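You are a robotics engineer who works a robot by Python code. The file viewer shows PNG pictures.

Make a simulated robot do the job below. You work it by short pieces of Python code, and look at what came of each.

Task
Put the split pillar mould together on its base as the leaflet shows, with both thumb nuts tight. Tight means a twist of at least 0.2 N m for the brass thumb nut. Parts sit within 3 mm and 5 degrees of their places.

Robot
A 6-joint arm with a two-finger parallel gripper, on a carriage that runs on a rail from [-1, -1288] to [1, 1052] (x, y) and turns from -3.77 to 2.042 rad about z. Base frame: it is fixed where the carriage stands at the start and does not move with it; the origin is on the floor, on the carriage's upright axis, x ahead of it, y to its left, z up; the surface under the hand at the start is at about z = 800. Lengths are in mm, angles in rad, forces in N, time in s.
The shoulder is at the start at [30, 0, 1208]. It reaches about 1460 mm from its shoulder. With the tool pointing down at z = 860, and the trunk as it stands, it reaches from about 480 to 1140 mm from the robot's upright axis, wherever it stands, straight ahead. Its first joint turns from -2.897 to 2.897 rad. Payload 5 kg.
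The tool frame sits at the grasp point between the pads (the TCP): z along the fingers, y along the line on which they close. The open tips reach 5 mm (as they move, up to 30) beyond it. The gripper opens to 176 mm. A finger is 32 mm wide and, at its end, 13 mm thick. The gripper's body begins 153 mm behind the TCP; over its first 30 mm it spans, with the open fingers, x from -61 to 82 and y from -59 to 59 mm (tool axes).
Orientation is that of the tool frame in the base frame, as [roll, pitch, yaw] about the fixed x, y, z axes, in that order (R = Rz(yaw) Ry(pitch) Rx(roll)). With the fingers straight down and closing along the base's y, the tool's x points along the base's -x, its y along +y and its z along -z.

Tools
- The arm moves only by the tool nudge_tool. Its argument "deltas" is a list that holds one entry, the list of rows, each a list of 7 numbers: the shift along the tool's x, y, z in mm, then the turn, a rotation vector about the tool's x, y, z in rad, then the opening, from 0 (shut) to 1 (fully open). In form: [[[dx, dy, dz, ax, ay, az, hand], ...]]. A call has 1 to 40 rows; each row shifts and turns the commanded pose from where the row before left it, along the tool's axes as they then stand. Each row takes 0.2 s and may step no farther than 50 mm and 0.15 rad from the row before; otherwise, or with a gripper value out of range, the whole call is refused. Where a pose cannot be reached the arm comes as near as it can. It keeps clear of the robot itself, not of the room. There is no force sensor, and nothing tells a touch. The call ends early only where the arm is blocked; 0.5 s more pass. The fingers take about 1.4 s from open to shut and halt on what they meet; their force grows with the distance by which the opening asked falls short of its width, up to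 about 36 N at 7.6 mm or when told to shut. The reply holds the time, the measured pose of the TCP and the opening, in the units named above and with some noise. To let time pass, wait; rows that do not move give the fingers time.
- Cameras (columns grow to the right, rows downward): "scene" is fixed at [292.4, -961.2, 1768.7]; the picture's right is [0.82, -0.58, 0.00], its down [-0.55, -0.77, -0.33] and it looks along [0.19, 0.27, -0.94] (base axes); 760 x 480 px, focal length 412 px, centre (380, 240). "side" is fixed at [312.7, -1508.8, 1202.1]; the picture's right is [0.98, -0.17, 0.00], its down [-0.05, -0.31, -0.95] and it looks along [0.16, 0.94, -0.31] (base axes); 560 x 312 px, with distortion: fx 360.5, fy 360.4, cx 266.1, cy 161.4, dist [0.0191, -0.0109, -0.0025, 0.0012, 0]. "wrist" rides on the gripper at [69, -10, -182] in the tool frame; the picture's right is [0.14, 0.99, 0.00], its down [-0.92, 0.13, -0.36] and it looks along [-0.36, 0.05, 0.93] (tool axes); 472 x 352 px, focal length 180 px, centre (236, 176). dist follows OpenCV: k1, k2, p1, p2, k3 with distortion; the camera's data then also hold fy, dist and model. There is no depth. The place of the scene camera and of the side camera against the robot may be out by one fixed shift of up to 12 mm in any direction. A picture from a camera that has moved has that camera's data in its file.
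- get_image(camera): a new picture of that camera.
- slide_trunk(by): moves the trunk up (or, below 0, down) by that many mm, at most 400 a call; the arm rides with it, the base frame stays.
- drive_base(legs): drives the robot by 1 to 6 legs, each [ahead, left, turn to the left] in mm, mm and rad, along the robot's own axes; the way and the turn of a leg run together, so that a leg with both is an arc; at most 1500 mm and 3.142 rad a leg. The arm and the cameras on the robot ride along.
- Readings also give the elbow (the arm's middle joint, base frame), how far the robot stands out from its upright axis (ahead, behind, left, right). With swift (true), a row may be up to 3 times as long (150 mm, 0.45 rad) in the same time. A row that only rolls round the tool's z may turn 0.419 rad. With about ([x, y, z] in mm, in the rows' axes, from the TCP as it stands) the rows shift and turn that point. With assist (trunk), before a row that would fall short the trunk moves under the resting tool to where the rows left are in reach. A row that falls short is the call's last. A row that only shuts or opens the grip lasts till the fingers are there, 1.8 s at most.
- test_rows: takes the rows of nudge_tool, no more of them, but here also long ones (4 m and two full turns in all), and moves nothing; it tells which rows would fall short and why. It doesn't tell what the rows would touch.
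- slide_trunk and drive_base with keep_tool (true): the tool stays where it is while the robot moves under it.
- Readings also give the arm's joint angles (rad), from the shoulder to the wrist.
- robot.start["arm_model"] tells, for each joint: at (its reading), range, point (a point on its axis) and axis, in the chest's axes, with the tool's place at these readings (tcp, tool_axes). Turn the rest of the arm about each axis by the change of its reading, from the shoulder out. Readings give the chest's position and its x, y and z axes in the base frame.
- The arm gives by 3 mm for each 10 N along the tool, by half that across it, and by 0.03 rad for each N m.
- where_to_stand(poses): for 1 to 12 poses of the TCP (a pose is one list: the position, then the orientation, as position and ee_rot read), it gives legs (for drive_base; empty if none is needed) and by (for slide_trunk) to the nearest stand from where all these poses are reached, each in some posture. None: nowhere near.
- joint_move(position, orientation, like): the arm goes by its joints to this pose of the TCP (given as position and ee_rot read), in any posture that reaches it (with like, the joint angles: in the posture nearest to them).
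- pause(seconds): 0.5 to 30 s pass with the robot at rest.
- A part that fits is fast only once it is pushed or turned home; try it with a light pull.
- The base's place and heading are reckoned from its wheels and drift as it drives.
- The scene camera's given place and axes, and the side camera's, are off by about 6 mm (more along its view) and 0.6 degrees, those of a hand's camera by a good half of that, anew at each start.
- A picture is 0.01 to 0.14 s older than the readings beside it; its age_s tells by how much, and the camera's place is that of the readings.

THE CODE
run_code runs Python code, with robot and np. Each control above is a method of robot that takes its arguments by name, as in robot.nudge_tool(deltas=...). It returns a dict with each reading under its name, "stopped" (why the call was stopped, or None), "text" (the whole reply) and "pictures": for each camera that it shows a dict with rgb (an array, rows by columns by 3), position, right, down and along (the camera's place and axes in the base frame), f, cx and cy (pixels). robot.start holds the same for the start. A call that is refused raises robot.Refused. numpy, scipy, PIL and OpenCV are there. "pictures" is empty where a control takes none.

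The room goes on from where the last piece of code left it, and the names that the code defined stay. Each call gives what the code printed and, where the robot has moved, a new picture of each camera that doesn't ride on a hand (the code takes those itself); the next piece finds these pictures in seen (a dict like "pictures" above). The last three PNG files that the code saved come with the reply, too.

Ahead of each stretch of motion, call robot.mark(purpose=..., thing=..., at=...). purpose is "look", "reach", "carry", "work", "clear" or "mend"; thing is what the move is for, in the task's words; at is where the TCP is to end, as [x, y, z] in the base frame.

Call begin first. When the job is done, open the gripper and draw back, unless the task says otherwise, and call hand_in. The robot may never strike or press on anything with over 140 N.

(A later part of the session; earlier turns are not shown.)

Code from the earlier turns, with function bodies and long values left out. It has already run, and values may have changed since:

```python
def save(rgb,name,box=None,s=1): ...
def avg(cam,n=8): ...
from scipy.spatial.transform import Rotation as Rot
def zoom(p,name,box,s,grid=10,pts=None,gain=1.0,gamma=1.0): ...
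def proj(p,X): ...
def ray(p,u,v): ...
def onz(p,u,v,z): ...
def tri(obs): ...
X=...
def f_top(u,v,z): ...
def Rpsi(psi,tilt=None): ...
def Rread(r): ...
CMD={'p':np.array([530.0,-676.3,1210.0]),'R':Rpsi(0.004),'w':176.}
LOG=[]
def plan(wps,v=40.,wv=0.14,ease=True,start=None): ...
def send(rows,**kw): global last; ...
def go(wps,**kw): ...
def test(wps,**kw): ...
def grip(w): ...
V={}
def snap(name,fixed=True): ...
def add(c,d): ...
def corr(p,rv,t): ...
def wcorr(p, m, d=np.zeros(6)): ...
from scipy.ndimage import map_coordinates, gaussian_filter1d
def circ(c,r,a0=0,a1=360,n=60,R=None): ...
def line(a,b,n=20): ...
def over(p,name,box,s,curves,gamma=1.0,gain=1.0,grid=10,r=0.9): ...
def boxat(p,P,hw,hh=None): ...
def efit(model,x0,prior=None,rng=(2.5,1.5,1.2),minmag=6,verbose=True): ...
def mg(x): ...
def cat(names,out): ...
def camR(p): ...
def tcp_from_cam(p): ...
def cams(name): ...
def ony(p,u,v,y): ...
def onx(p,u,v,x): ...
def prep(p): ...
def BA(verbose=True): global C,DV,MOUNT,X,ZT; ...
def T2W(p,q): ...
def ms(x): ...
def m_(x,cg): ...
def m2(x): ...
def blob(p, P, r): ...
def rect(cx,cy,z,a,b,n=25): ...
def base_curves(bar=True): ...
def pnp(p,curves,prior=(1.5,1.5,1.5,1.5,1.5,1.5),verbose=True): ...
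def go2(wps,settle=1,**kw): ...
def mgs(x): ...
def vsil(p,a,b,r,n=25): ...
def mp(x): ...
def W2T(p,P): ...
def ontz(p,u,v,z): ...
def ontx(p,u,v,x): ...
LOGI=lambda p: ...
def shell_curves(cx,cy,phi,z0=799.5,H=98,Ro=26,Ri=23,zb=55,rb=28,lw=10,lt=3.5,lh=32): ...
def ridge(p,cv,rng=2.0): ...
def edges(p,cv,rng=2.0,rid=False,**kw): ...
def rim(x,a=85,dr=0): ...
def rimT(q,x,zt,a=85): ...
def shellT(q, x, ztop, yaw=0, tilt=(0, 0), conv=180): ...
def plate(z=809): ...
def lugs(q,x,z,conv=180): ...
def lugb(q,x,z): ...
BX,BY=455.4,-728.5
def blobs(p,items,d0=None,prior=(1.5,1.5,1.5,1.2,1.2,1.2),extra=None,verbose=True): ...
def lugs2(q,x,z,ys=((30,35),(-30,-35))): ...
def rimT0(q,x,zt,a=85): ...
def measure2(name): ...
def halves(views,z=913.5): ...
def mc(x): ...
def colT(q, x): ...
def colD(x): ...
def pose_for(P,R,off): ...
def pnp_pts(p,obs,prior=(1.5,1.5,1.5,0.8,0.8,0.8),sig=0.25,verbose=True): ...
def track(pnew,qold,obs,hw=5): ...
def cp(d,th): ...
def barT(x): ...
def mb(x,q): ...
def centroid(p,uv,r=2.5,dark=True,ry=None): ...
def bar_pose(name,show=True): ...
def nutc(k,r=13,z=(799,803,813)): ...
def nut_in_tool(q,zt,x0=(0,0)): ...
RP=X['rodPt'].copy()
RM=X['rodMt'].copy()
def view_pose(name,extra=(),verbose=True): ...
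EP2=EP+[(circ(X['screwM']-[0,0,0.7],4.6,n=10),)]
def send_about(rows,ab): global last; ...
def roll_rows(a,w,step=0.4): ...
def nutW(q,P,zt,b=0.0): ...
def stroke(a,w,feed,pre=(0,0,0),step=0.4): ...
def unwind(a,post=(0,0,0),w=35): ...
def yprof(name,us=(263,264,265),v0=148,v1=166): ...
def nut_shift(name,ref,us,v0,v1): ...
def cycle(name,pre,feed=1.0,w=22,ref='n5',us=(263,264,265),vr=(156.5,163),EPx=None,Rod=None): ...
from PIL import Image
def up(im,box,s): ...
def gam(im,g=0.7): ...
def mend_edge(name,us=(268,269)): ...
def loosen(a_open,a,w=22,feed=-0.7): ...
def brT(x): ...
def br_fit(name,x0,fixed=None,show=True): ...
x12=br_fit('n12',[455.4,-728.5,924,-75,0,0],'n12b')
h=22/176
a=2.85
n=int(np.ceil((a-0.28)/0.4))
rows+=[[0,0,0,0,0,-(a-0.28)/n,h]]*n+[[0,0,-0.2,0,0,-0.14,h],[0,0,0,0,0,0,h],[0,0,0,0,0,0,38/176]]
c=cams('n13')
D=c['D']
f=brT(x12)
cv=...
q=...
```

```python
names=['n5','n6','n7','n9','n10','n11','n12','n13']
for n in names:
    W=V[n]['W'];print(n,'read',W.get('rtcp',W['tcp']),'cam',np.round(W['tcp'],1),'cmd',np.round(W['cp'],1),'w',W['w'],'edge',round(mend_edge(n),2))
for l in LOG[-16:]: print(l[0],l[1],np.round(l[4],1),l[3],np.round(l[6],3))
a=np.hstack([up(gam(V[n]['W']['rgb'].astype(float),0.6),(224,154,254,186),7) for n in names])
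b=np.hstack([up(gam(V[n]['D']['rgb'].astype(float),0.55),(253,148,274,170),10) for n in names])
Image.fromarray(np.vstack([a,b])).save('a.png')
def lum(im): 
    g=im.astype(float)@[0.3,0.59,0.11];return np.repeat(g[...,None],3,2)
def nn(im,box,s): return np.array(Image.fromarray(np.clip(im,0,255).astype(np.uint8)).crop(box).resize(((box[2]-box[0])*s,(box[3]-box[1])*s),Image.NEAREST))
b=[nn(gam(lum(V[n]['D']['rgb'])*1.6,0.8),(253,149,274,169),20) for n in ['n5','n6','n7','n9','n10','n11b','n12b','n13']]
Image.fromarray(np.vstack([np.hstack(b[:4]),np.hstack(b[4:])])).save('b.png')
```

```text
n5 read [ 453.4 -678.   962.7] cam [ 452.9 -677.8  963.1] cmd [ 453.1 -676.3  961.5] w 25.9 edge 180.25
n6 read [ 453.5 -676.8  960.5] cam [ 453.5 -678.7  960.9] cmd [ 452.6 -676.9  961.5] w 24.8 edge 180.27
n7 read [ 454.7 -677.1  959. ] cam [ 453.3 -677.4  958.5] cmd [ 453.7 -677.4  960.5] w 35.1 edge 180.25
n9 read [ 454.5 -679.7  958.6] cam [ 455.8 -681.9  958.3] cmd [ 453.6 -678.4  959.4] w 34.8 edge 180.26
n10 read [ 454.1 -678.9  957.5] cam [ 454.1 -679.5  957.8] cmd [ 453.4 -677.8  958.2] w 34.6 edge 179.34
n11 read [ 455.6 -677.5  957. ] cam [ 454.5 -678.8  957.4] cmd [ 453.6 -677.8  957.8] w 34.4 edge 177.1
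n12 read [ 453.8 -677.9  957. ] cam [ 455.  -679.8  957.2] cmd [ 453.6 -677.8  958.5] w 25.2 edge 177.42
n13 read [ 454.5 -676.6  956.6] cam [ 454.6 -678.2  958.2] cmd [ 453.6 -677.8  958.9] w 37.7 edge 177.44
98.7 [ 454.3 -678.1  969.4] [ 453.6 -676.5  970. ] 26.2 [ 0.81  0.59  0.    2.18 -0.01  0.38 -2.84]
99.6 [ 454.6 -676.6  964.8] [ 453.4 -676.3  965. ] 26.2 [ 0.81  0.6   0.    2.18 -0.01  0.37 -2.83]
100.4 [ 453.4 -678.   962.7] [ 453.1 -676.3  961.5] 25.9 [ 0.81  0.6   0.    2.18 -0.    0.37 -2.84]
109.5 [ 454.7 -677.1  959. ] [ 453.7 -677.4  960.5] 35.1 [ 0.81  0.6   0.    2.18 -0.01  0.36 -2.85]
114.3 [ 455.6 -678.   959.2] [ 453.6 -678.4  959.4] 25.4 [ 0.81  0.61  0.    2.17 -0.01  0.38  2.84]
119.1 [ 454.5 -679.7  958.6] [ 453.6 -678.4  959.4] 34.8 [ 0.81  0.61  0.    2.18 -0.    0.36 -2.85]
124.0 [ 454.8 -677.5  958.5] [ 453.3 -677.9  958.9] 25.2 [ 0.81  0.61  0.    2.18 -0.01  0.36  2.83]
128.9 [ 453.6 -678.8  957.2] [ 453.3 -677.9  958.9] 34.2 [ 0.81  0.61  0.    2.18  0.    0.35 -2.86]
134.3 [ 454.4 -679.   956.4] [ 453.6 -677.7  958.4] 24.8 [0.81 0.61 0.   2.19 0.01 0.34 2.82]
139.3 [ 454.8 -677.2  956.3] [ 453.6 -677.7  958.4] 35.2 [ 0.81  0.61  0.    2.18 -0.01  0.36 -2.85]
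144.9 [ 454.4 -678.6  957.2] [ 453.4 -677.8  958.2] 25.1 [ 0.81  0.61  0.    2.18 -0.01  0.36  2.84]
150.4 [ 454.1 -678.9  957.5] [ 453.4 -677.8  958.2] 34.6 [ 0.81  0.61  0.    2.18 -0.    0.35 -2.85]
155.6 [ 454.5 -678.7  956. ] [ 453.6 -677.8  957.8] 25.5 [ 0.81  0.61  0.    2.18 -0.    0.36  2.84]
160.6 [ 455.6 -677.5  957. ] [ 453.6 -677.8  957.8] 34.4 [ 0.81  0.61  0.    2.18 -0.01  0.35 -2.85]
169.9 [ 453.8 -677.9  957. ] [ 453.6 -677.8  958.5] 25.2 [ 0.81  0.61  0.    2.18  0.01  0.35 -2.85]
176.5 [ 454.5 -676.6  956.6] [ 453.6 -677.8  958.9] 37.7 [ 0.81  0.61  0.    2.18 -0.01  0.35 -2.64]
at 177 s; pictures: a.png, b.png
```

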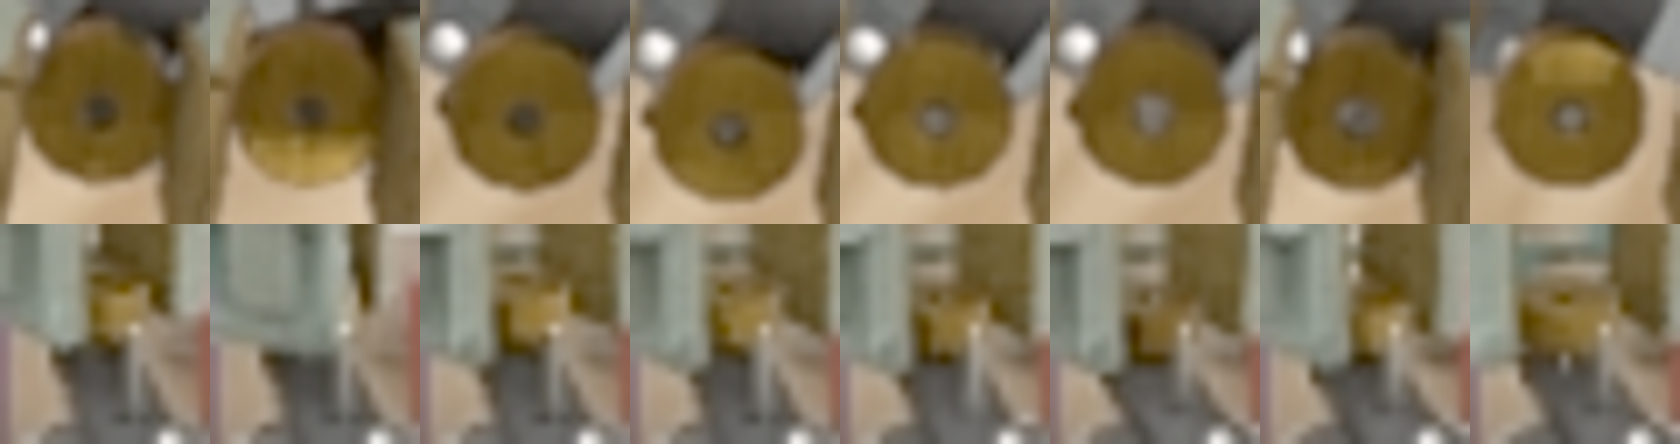

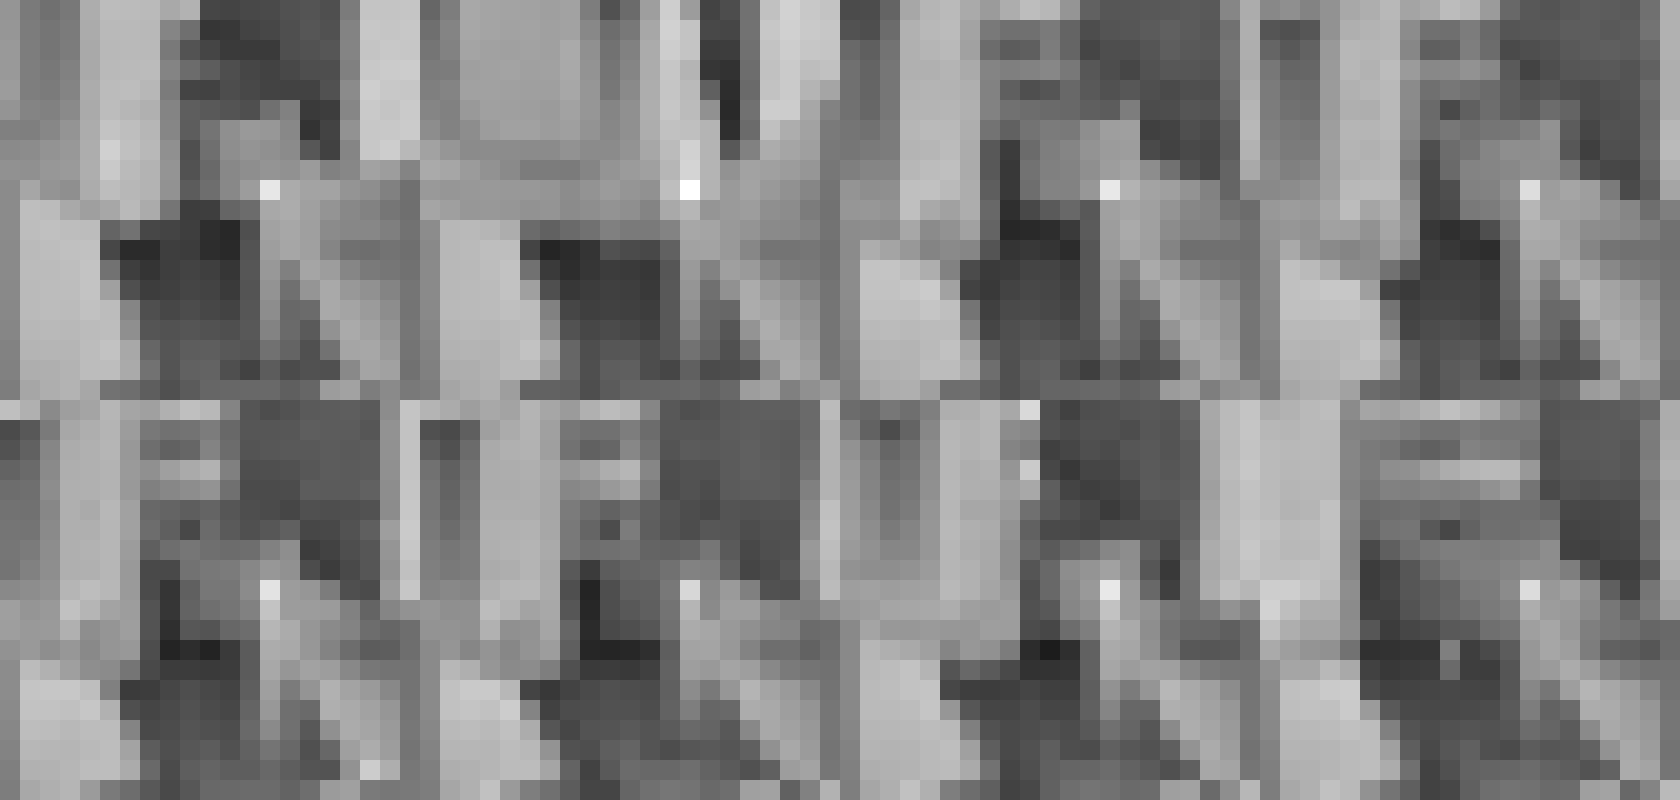

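```python
c=cams('n13');D=c['D'];S=c['S'];nb_=X['nutB']
print(proj(D,nb_),proj(S,nb_))
cv=[circ([nb_[0],nb_[1],812.8],13,n=40),circ([nb_[0],nb_[1],803.3],13,180,360,n=20),circ([nb_[0],nb_[1],800.5],13,180,360,n=20)]
over(D,'t1.png',(252,230,280,256),28,cv,gamma=0.7)
over(D,'t2.png',(252,230,280,256),28,[],gamma=0.7)
cat(['t1.png','t2.png'],'a.png')
print(np.round(D['rgb'][233:253,257:274].mean(2)).astype(int))
ims=[]
for n in ['n1','n2','n3','n4']:
    if 'D' in V[n]:
        cc=cams(n);W=V[n]['W'];t=W.get('rtcp',W['tcp']);uv=proj(cc['D'],t-[0,0,28])[0].round().astype(int);print(n,t,uv,W['w'])
        ims.append(up(gam(cc['D']['rgb'].astype(float),0.6),(uv[0]-14,uv[1]-14,uv[0]+14,uv[1]+18),15))
Image.fromarray(np.hstack(ims)).save('b.png')
Image.fromarray(up(S['rgb'],(440,150,560,270),8)).save('c.png')
```

```text
[[264.44 239.45]] [[406.14 313.6 ]]
[[125 118 116 118 118 121 129 134 134 138 101  58  59  59  55  55  50]
 [128 123 121 121 120 123 127 132 134 135 125  53  62  66  71  78  96]
 [137 134 130 129 130 128 132 135 136 137 148 139 151 146 145 152 159]
 [137 136 133 130 126 108 106  99  92 123 131 154 166 167 161 162 162]
 [145 139 116  90  65  60  59  59  58  60  59  76 126 158 162 161 161]
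 [149 121  72  60  62  64  60  62  81  68  61  59  67 115 162 162 162]
 [152  93  58  62  64  63  45  35  50  63  64  62  58  85 162 166 164]
 [153  98  59  61  62  64  65  57  60  65  64  62  60  70 156 161 165]
 [152 107  73  73  67  59  61  62  62  63  63  63  62  82 157 156 161]
 [149 104  72 111 108  88  73  80  71  72  68  74  75  86 151 152 156]
 [146 102  65  67  70 105  88  97  82  83  73  71  73  84 147 150 150]
 [141 105  64  65  65  67  65  66  65  67  68  69  71  75  96 145 147]
 [139 124  81  64  64  63  62  61  62  64  65  70  73  59  97 143 147]
 [136 128 104  75  65  61  60  61  60  62  66  67  56  52 104 146 148]
 [136 128  96  75  58  43  58  60  53  46  52  47  55  58 105 146 150]
 [142 132 114  99  73  64  58  53  52  51  51  57  61  73 113 148 154]
 [146 136 127 120 109  91  76  74  74  77  74  82  95 117 137 149 153]
 [147 138 130 125 120 114 110 111 113 114 112 119 126 132 143 152 156]
 [152 145 137 133 129 119 114 114 116 118 119 125 128 134 145 152 156]
 [153 149 143 140 135 127 120 121 122 124 126 130 133 139 148 154 159]]
n1 [ 548.  -788.2  834.1] [310 221] 39.5
n2 [ 456.6 -678.9  978.4] [263 150] 26.2
n3 [ 454.3 -678.1  969.4] [262 153] 26.2
n4 [ 454.6 -676.6  964.8] [262 155] 26.2
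at 177 s; pictures: a.png, b.png, c.png
```

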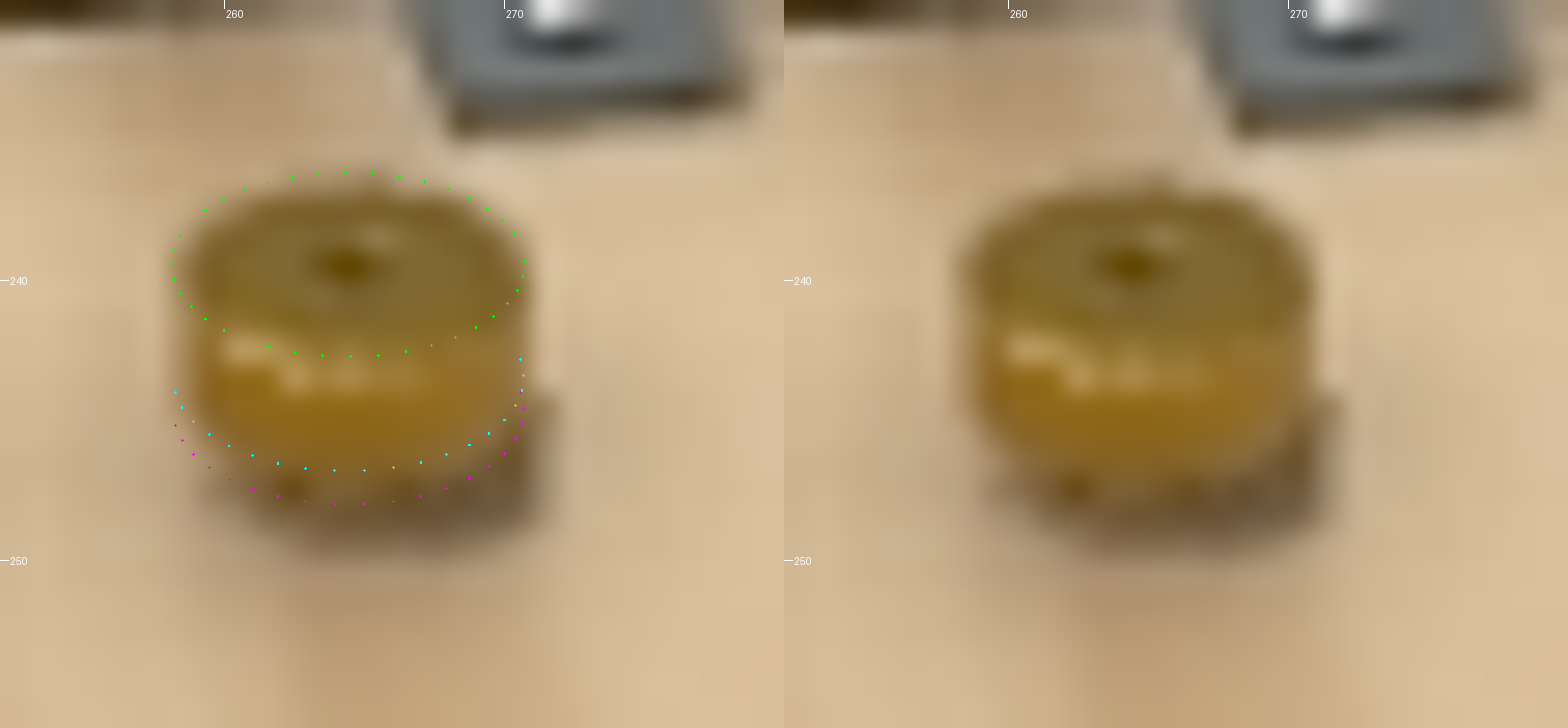

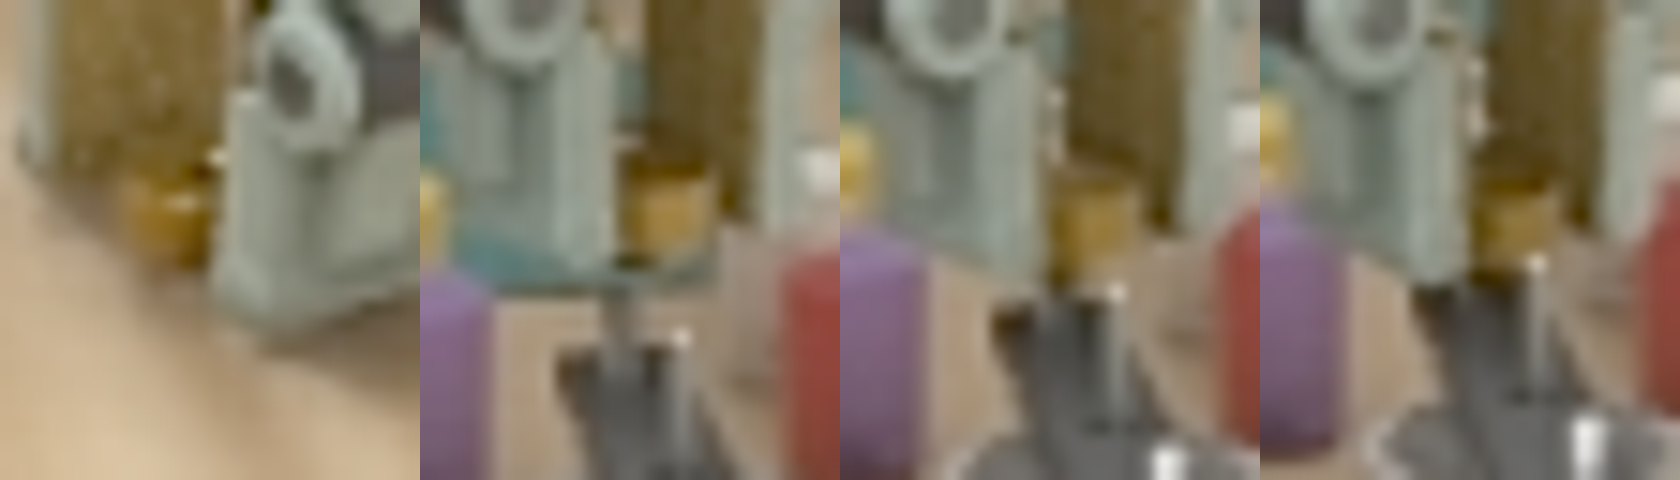

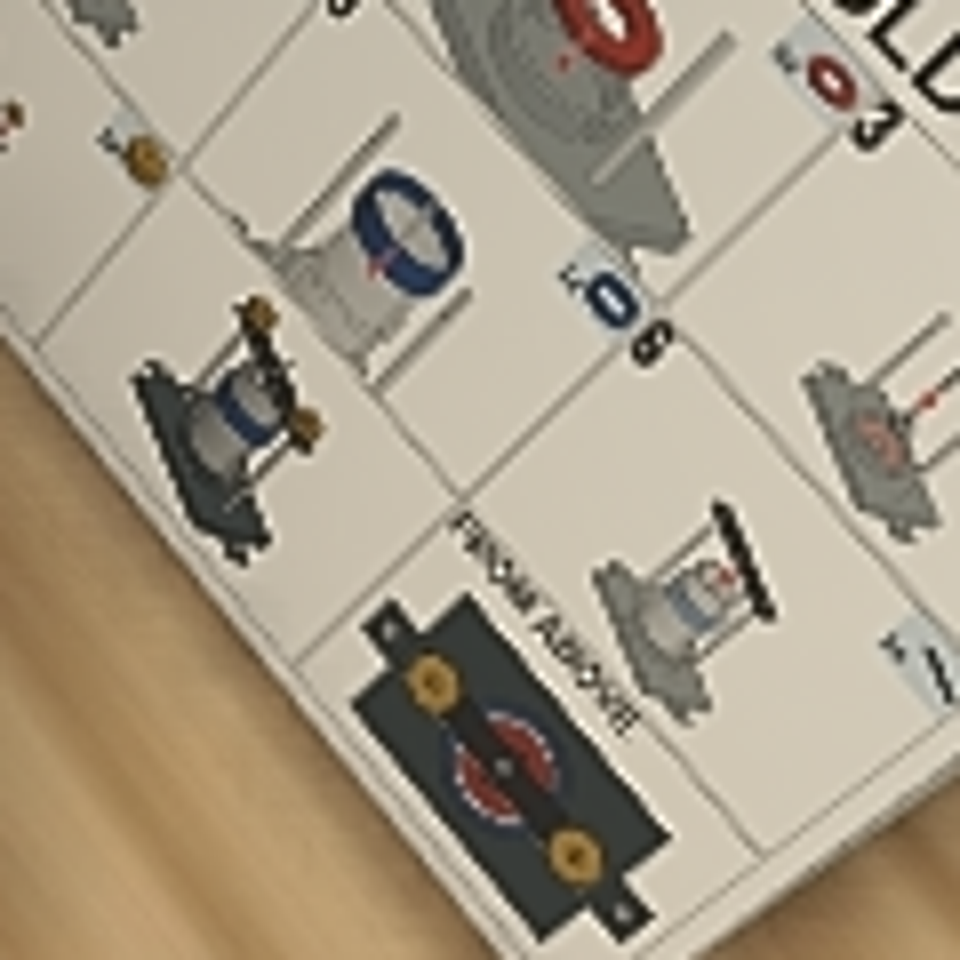

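```python
for n in ['n2','n3','n4','n5']:
    im=V[n]['D']['rgb'].astype(float);print(n,V[n]['W'].get('rtcp'))
    print(np.round(im[144:163,260:269]@[0.3,0.59,0.11]).astype(int))
b=[nn(gam(V[n]['D']['rgb'].astype(float)*1.3,0.8),(254,142,274,168),20) for n in ['b6','n2','n3','n4']]
Image.fromarray(np.hstack(b)).save('b.png')
Image.fromarray(up(V['n13']['D']['rgb'],(325,95,465,255),7)).save('c.png')
```

```text
n2 [ 456.6 -678.9  978.4]
[[110  94  48  36  23  27  32  34  41]
 [110 103  83  58  28  28  29  29  37]
 [110 102  44  29  32  30  30  27  36]
 [110 104  41  26  31  31  28  30  49]
 [112 104  49  42  53  63  67  83  68]
 [111 104  56  56  82  90  90  94  69]
 [111 118  52  54  80  88  88  91  70]
 [104 114  57  53  78  86  84  84  72]
 [105 110  64  52  68  82  88  81  68]
 [ 95  73  26  26  45  74  73  63  69]
 [ 70  65  61  62  61  58  50  56  68]
 [ 57  44  43  67  73  66  71  73  80]
 [105  55  52  75  99 100  99  94  91]
 [105  63  57  74  93  96 101  91  91]
 [107  76  56  74  91 101 156  93  91]
 [ 50  67  56  46  26  48  96  93  91]
 [ 28  58  54  47  22  54  91  94  90]
 [ 30  42  43  38  22  53  89  92  89]
 [ 33  38  38  35  32  51  84  70  92]]
n3 [ 454.3 -678.1  969.4]
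[[112  93  60  32  34  39  38  41  45]
 [111  93 106  37  34  36  37  41  44]
 [108  81  76  32  35  36  36  40  41]
 [107  77  77  30  29  35  36  38  42]
 [106  88  92  27  25  29  29  37  43]
 [106  74  89  42  33  29  26  28  40]
 [110  72  58  57  48  44  40  35  36]
 [112  72  50  48  47  44  47  56  39]
 [115  74  54  58  69  69  74  80  44]
 [109  73  46  59  79  80  79  78  40]
 [ 99  78  44  57  78  78  78  80  63]
 [ 99  81  50  55  73  79  82  87  85]
 [ 93  72  42  48  74  92  97  95  95]
 [ 90  57  25  42  73  92 105  95  94]
 [ 95  67  31  46  77  94 155  98  96]
 [ 38  59  42  29  21  43  97  94  95]
 [ 19  44  39  29  19  46  91  96  93]
 [ 23  33  33  30  22  47  88  94  93]
 [ 28  33  32  31  26  47  84  69  95]]
n4 [ 454.6 -676.6  964.8]
[[ 84  90  62  26  33  35  35  42  41]
 [104  92 111  36  31  35  35  37  42]
 [107  79  80  36  31  35  36  37  41]
 [106  76  80  31  31  34  36  37  39]
 [106  90 107  32  29  33  34  37  38]
 [106  85 114  51  31  34  29  35  39]
 [109  76  62  27  25  28  31  35  40]
 [117  74  32  25  27  27  27  30  39]
 [116  75  42  32  31  29  26  29  34]
 [114  78  38  30  30  29  25  47  41]
 [105  71  42  42  49  55  67  74  41]
 [104  78  34  48  69  73  73  71  38]
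 [102  92  35  43  66  71  70  72  66]
 [ 98  84  37  51  65  69  76  77  89]
 [ 99  84  39  44  52  80 151  89  89]
 [ 73  48  15  17  24  40  98  86  88]
 [ 19  40  24  16  15  38  91  94  87]
 [ 19  30  27  21  17  39  88  92  87]
 [ 22  27  29  28  24  40  83  68  90]]
n5 [ 453.4 -678.   962.7]
[[ 73  93  61  28  32  33  35  33  45]
 [106  99 100  33  31  33  34  42  45]
 [107  79  74  31  33  35  34  38  43]
 [111  80  79  31  33  33  37  39  42]
 [112  96  97  29  31  33  37  37  35]
 [108  96 102  32  31  33  34  38  40]
 [106  71  56  23  24  30  32  37  41]
 [107  63  40  31  26  25  25  37  39]
 [109  71  55  45  37  32  29  33  36]
 [106  64  31  30  36  33  30  30  30]
 [100  70  46  43  40  37  57  68  26]
 [105  72  45  60  78  85  83  73  21]
 [107  79  37  57  77  81  78  75  42]
 [103  81  39  53  73  77  81  79  86]
 [103  79  45  56  73  87 142  97  91]
 [ 97  60  27  28  50  55  95  98  89]
 [ 32  31  27  19  16  37  91  95  88]
 [ 17  27  27  19  17  39  88  93  89]
 [ 22  28  30  28  23  41  84  68  93]]
at 177 s; pictures: b.png, c.png
```

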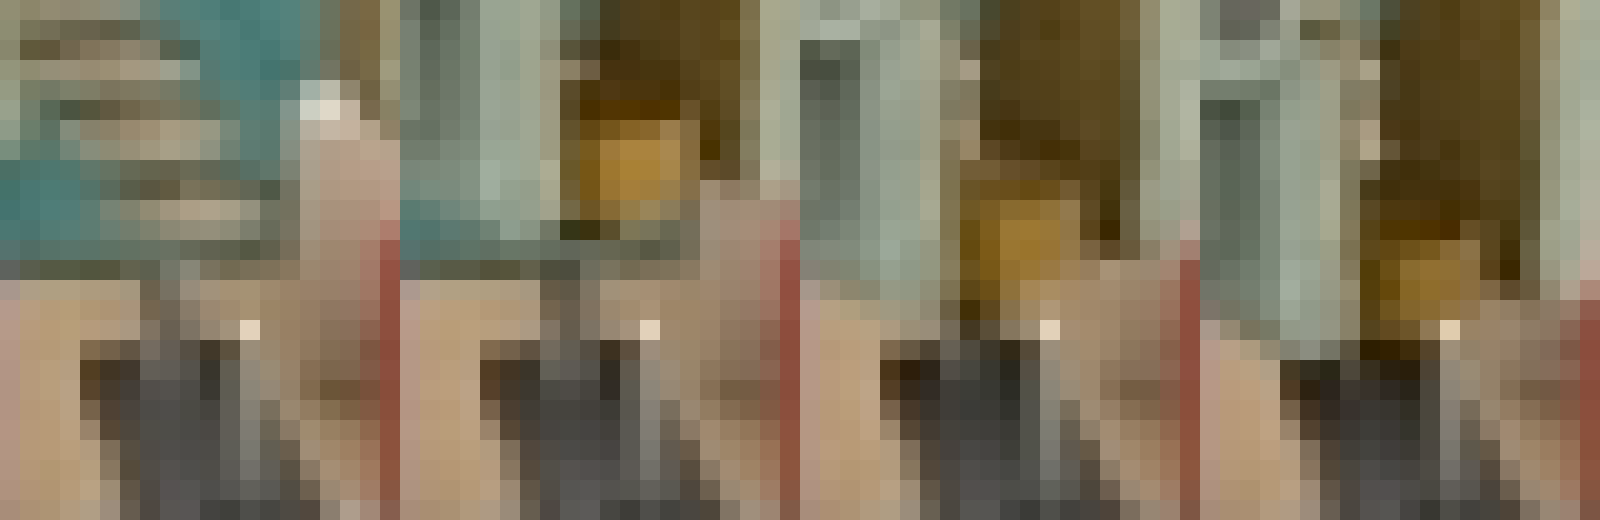

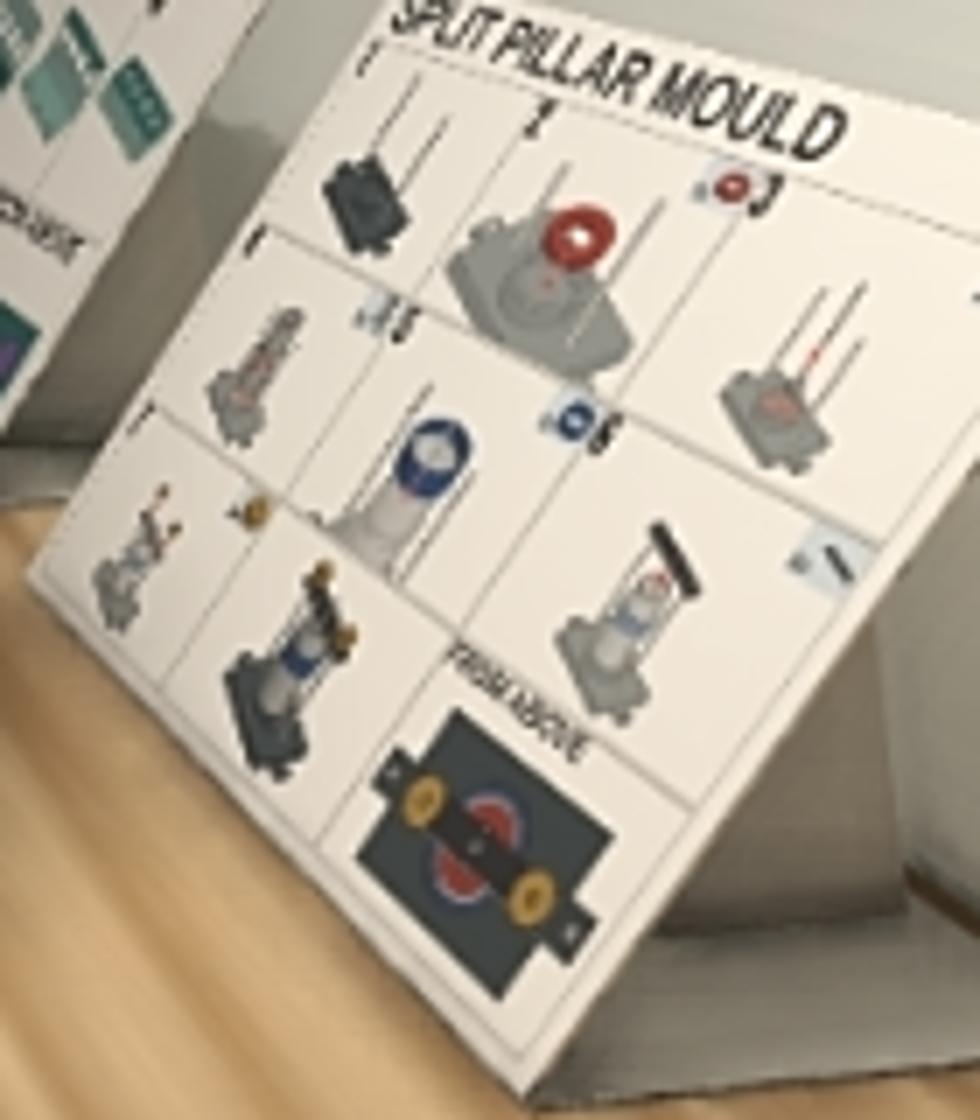

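```python
def outline(name,z=937.5):
    p=V[name]['W'];prep(p);q=wcorr(p,MOUNT,p['d0'])
    im=p['rgb'].astype(float)
    # centre from the hole
    uv=proj(q,[RP[0],RP[1],z])[0]
    c0=onz(q,*uv,z)
    ang=np.radians(np.arange(0,360,3.));rs=np.arange(9,17,0.1)
    g=im@[0.3,0.59,0.11]
    cen=np.array(c0[:2],float)
    for it in range(3):
        R_=[];M=[]
        for a in ang:
            P=np.c_[cen[0]+rs*np.cos(a),cen[1]+rs*np.sin(a),0*rs+z];u=proj(q,P)
            pr=map_coordinates(g,[u[:,1]-0.5,u[:,0]-0.5],order=3);d=np.gradient(pr);k=np.argmax(d);R_.append(rs[k]);M.append(d[k]*10)
        R_=np.array(R_);M=np.array(M);ok=M>25
        A=np.c_[np.ones(ok.sum()),np.cos(ang[ok]),np.sin(ang[ok])];s=np.linalg.lstsq(A,R_[ok],rcond=None)[0];cen+=s[1:]
    res=R_[ok]-A@s;out=[]
    for n in (8,10,12,16):
        z_=(res*np.exp(1j*n*ang[ok])).mean()*2;out.append((n,round(abs(z_),2),round(np.degrees(np.angle(z_))/n,1)))
    yaw=np.degrees(np.arctan2(q['R'][1,1],q['R'][0,1]))
    u=proj(q,[cen[0],cen[1],z])[0];yy,xx=np.mgrid[:g.shape[0],:g.shape[1]];m=np.hypot(xx+0.5-u[0],yy+0.5-u[1])
    print(name,ok.sum(),'r',round(s[0],2),out,'pad normal',round(yaw,1),'hole lum',round(g[m<2.8].mean(),1),'ring',round(g[(m>4)&(m<6)].mean(),1))
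for n in ['n5','n6','n7','n8','n9','n10','n11','n12','n13']: outline(n)
```

```text
n5 42 r 14.49 [(8, np.float64(0.12), np.float64(-5.8)), (10, np.float64(0.09), np.float64(9.0)), (12, np.float64(0.09), np.float64(-6.5)), (16, np.float64(0.15), np.float64(4.3))] pad normal -153.0 hole lum 29.6 ring 42.0
n6 44 r 15.85 [(8, np.float64(0.45), np.float64(22.4)), (10, np.float64(0.15), np.float64(13.0)), (12, np.float64(0.25), np.float64(-8.9)), (16, np.float64(0.2), np.float64(-7.3))] pad normal -118.2 hole lum 32.0 ring 40.9
n7 85 r 13.82 [(8, np.float64(0.31), np.float64(-13.0)), (10, np.float64(0.2), np.float64(-7.5)), (12, np.float64(0.05), np.float64(11.7)), (16, np.float64(0.03), np.float64(9.6))] pad normal -152.2 hole lum 33.6 ring 47.8
n8 35 r 15.9 [(8, np.float64(0.5), np.float64(21.6)), (10, np.float64(0.15), np.float64(15.4)), (12, np.float64(0.35), np.float64(-8.9)), (16, np.float64(0.26), np.float64(-8.6))] pad normal -118.3 hole lum 36.2 ring 47.0
n9 85 r 13.89 [(8, np.float64(0.25), np.float64(-18.9)), (10, np.float64(0.12), np.float64(-11.1)), (12, np.float64(0.03), np.float64(-1.9)), (16, np.float64(0.04), np.float64(4.0))] pad normal -152.3 hole lum 42.1 ring 50.4
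n10 85 r 13.39 [(8, np.float64(0.18), np.float64(-13.7)), (10, np.float64(0.09), np.float64(-4.3)), (12, np.float64(0.06), np.float64(11.1)), (16, np.float64(0.04), np.float64(2.0))] pad normal -152.9 hole lum 50.3 ring 51.7
n11 83 r 13.51 [(8, np.float64(0.21), np.float64(-12.7)), (10, np.float64(0.09), np.float64(-4.7)), (12, np.float64(0.05), np.float64(4.6)), (16, np.float64(0.04), np.float64(-5.3))] pad normal -152.2 hole lum 61.1 ring 47.3
n12 50 r 13.34 [(8, np.float64(0.25), np.float64(-14.6)), (10, np.float64(0.14), np.float64(-16.3)), (12, np.float64(0.24), np.float64(-12.8)), (16, np.float64(0.08), np.float64(-1.1))] pad normal -152.8 hole lum 47.0 ring 40.4
n13 84 r 13.15 [(8, np.float64(0.03), np.float64(19.3)), (10, np.float64(0.07), np.float64(1.0)), (12, np.float64(0.22), np.float64(5.2)), (16, np.float64(0.08), np.float64(-4.7))] pad normal -164.2 hole lum 50.3 ring 54.4
at 177 s; pictures: none, as the robot has not moved
```

```python
Rn2=Rpsi(1.80)
Gn2=np.array([X['nutB'][0]-0.9,X['nutB'][1]+0.8,835.])
wps=[([453.6,-677.9,976],CMD['R'],38,14),([452,-690,990],CMD['R'],39,22),([434,-832,988],Rn2,40,40),([Gn2[0]+1,Gn2[1]+5,945],Rn2,40,40),([Gn2[0],Gn2[1],862],Rn2,40,35),(Gn2,Rn2,40,14)]
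print(test(wps))
robot.mark(purpose="reach",thing="second brass thumb nut",at=[float(a) for a in Gn2])
go2(wps)
snap('m1');V['m1']['D']=avg('side',12)
print('edge',mend_edge('m1'))
p=V['m1']['W'];prep(p);q=wcorr(p,MOUNT,p['d0'])
print(W2T(q,X['nutB']))
a,b=nut_in_tool(q,21.5,W2T(q,X['nutB'])[0][:2])
over(q,'w.png',(196,120,286,210),10,[T2W(q,circ([b[0],b[1],22],b[2])),T2W(q,circ([a[0],a[1],21.5],a[2],n=16))],gamma=0.7)
Image.fromarray(np.hstack([up(gam(V[n]['D']['rgb'].astype(float)),(250,148,282,184),16) for n in ['n13','m1']])).save('d.png')
```

```text
every row is in reach
None
t 179.5 stopped None pos [427.5, -862.2, 834.6] cmd [ 427.59 -861.04  835.  ] err [-0.09 -1.16 -0.4 ] rot err mrad [-0.13  0.58 -0.41] w 39.8 q7 -2.803
edge 177.7329842931937
[[-0.45 -1.34 22.08]]
fit [-0.08 -0.73  3.66] [(17, -0.01, 0.1)]
fit [-1.02 -0.85 12.29] [(24, -0.03, 0.18), (22, -0.03, 0.31)]
at 180 s; pictures: scene, side, w.png, d.png
```

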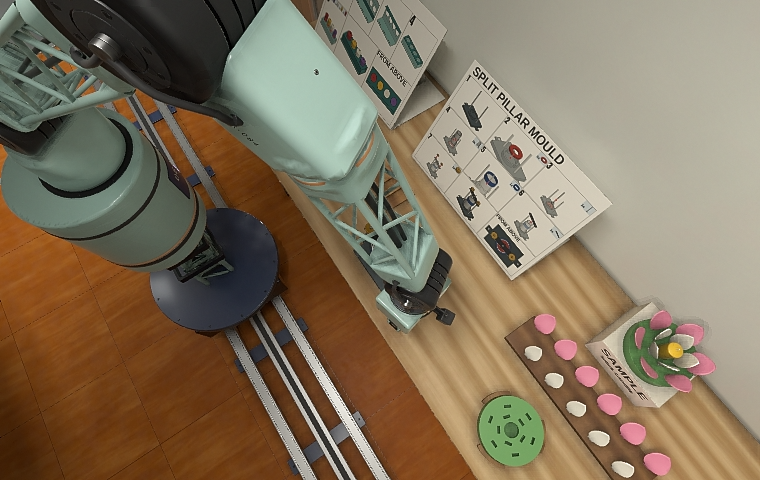

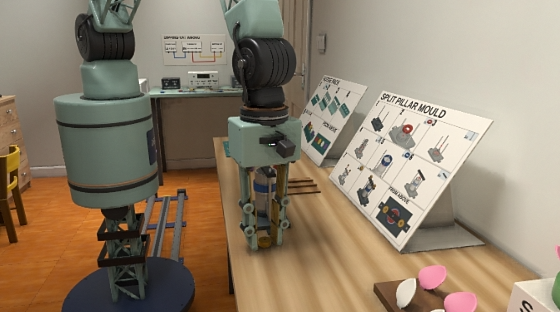

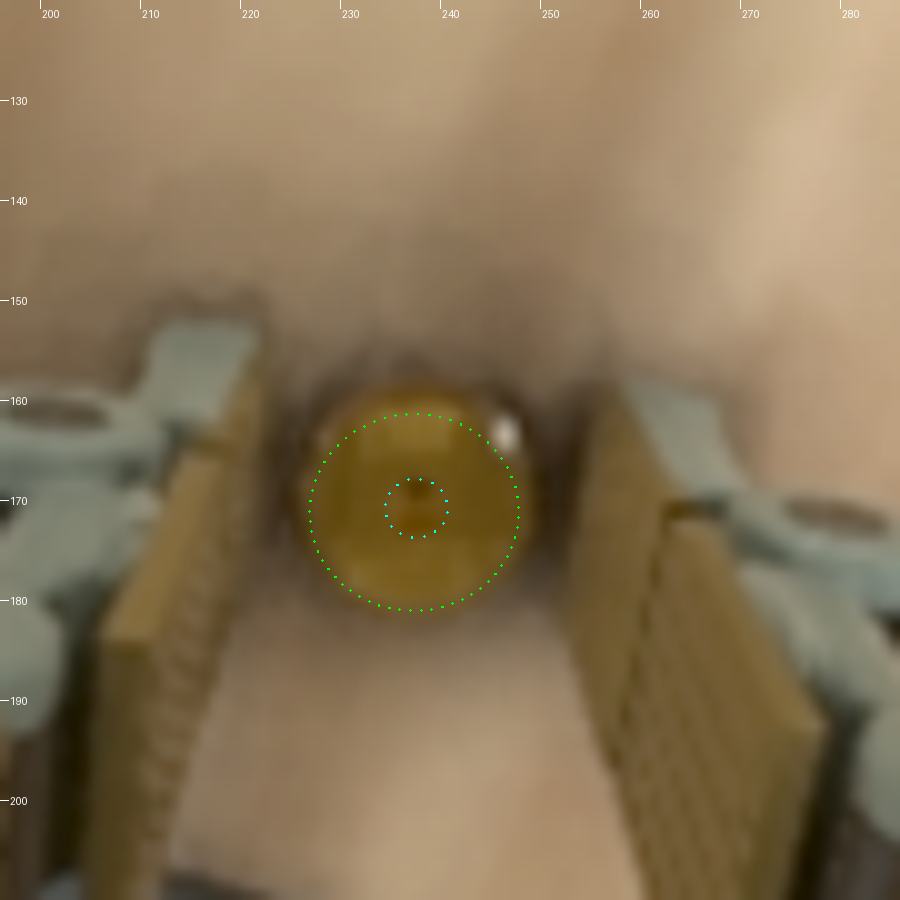

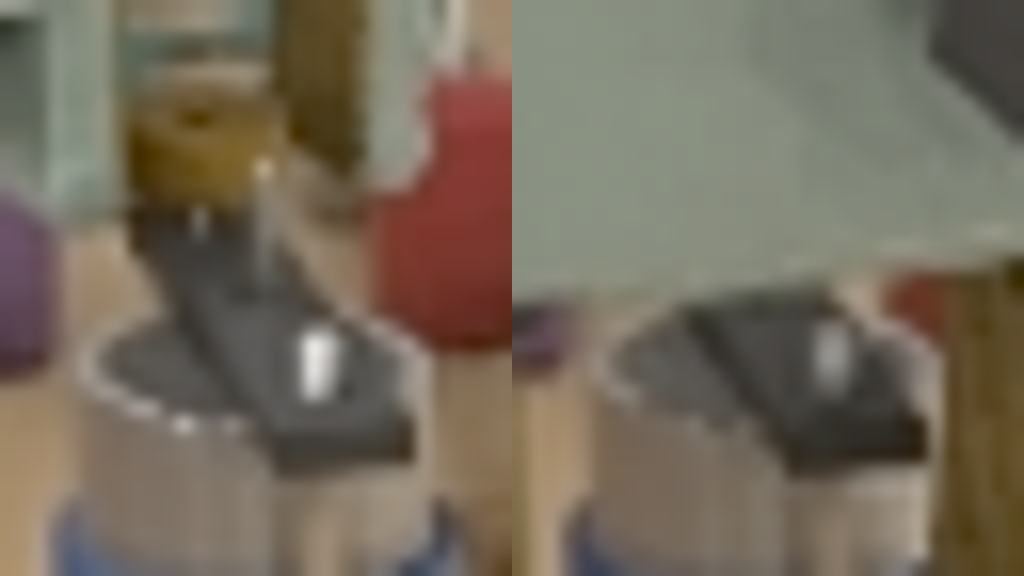

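```python
print(proj(q,[RP,RM]))
Image.fromarray(up(gam(p['rgb'].astype(float),0.8),(0,0,472,352),3)).save('w.png')
```

```text
[[131.07 399.13]
 [155.72 331.07]]
at 180 s; pictures: w.png
```

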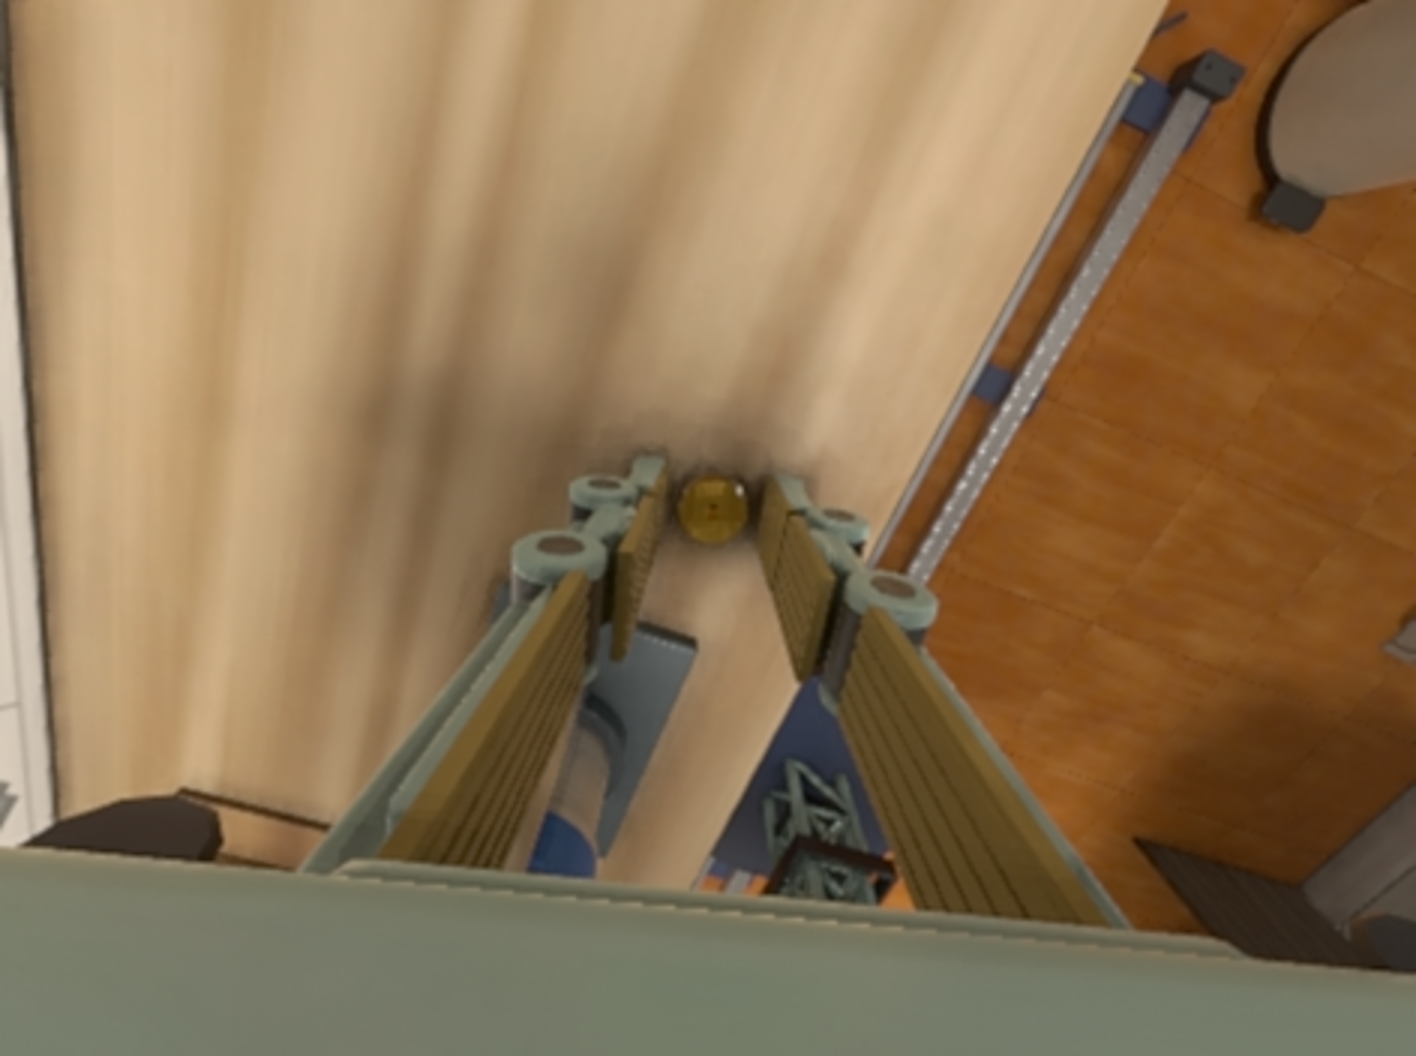

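```python
send([[0,0,0,0,0,0,19/176]])
Rs2=Rpsi(1.95)
H=np.array([RM[0]-1.6,RM[1]+1.0,980.])
wps=[([Gn2[0],Gn2[1],850],Rn2,19,14),([Gn2[0]+1,Gn2[1]+2,950],Rn2,19,40),([436,-836,988],Rpsi(1.84),19,35),([H[0]-1,H[1]-5,988],Rs2,19,28),(H,Rs2,19,8)]
print(test(wps))
robot.mark(purpose="carry",thing="second brass thumb nut",at=[float(RM[0]),float(RM[1]),962.7])
go2(wps)
snap('m2');V['m2']['D']=avg('side',12)
p=V['m2']['W'];prep(p);q=wcorr(p,MOUNT,p['d0'])
over(q,'w.png',(176,100,316,240),7,[np.vstack(plate(808.5)),circ(X['screwM']-[0,0,0.7],4.4,n=12),circ(RM,3,n=12),circ([454.55,-728.3,913.5],26,n=40)],gamma=0.8)
Image.fromarray(np.hstack([up(gam(V[n]['D']['rgb'].astype(float)),(250,148,290,188),16) for n in ['n13','m2']])).save('d.png')
```

```text
t 180.3 stopped None pos [427.5, -862.3, 834.1] cmd [ 427.59 -861.04  835.  ] err [-0.09 -1.26 -0.9 ] rot err mrad [-0.13  0.58 -0.41] w 26.7 q7 -2.803
every row is in reach
None
t 182.8 stopped None pos [455.2, -776.4, 978.8] cmd [ 453.72 -777.22  980.  ] err [ 1.48  0.82 -1.2 ] rot err mrad [-2.57 -1.66 -4.41] w 26.7 q7 -2.847
at 183 s; pictures: scene, side, w.png, d.png
```

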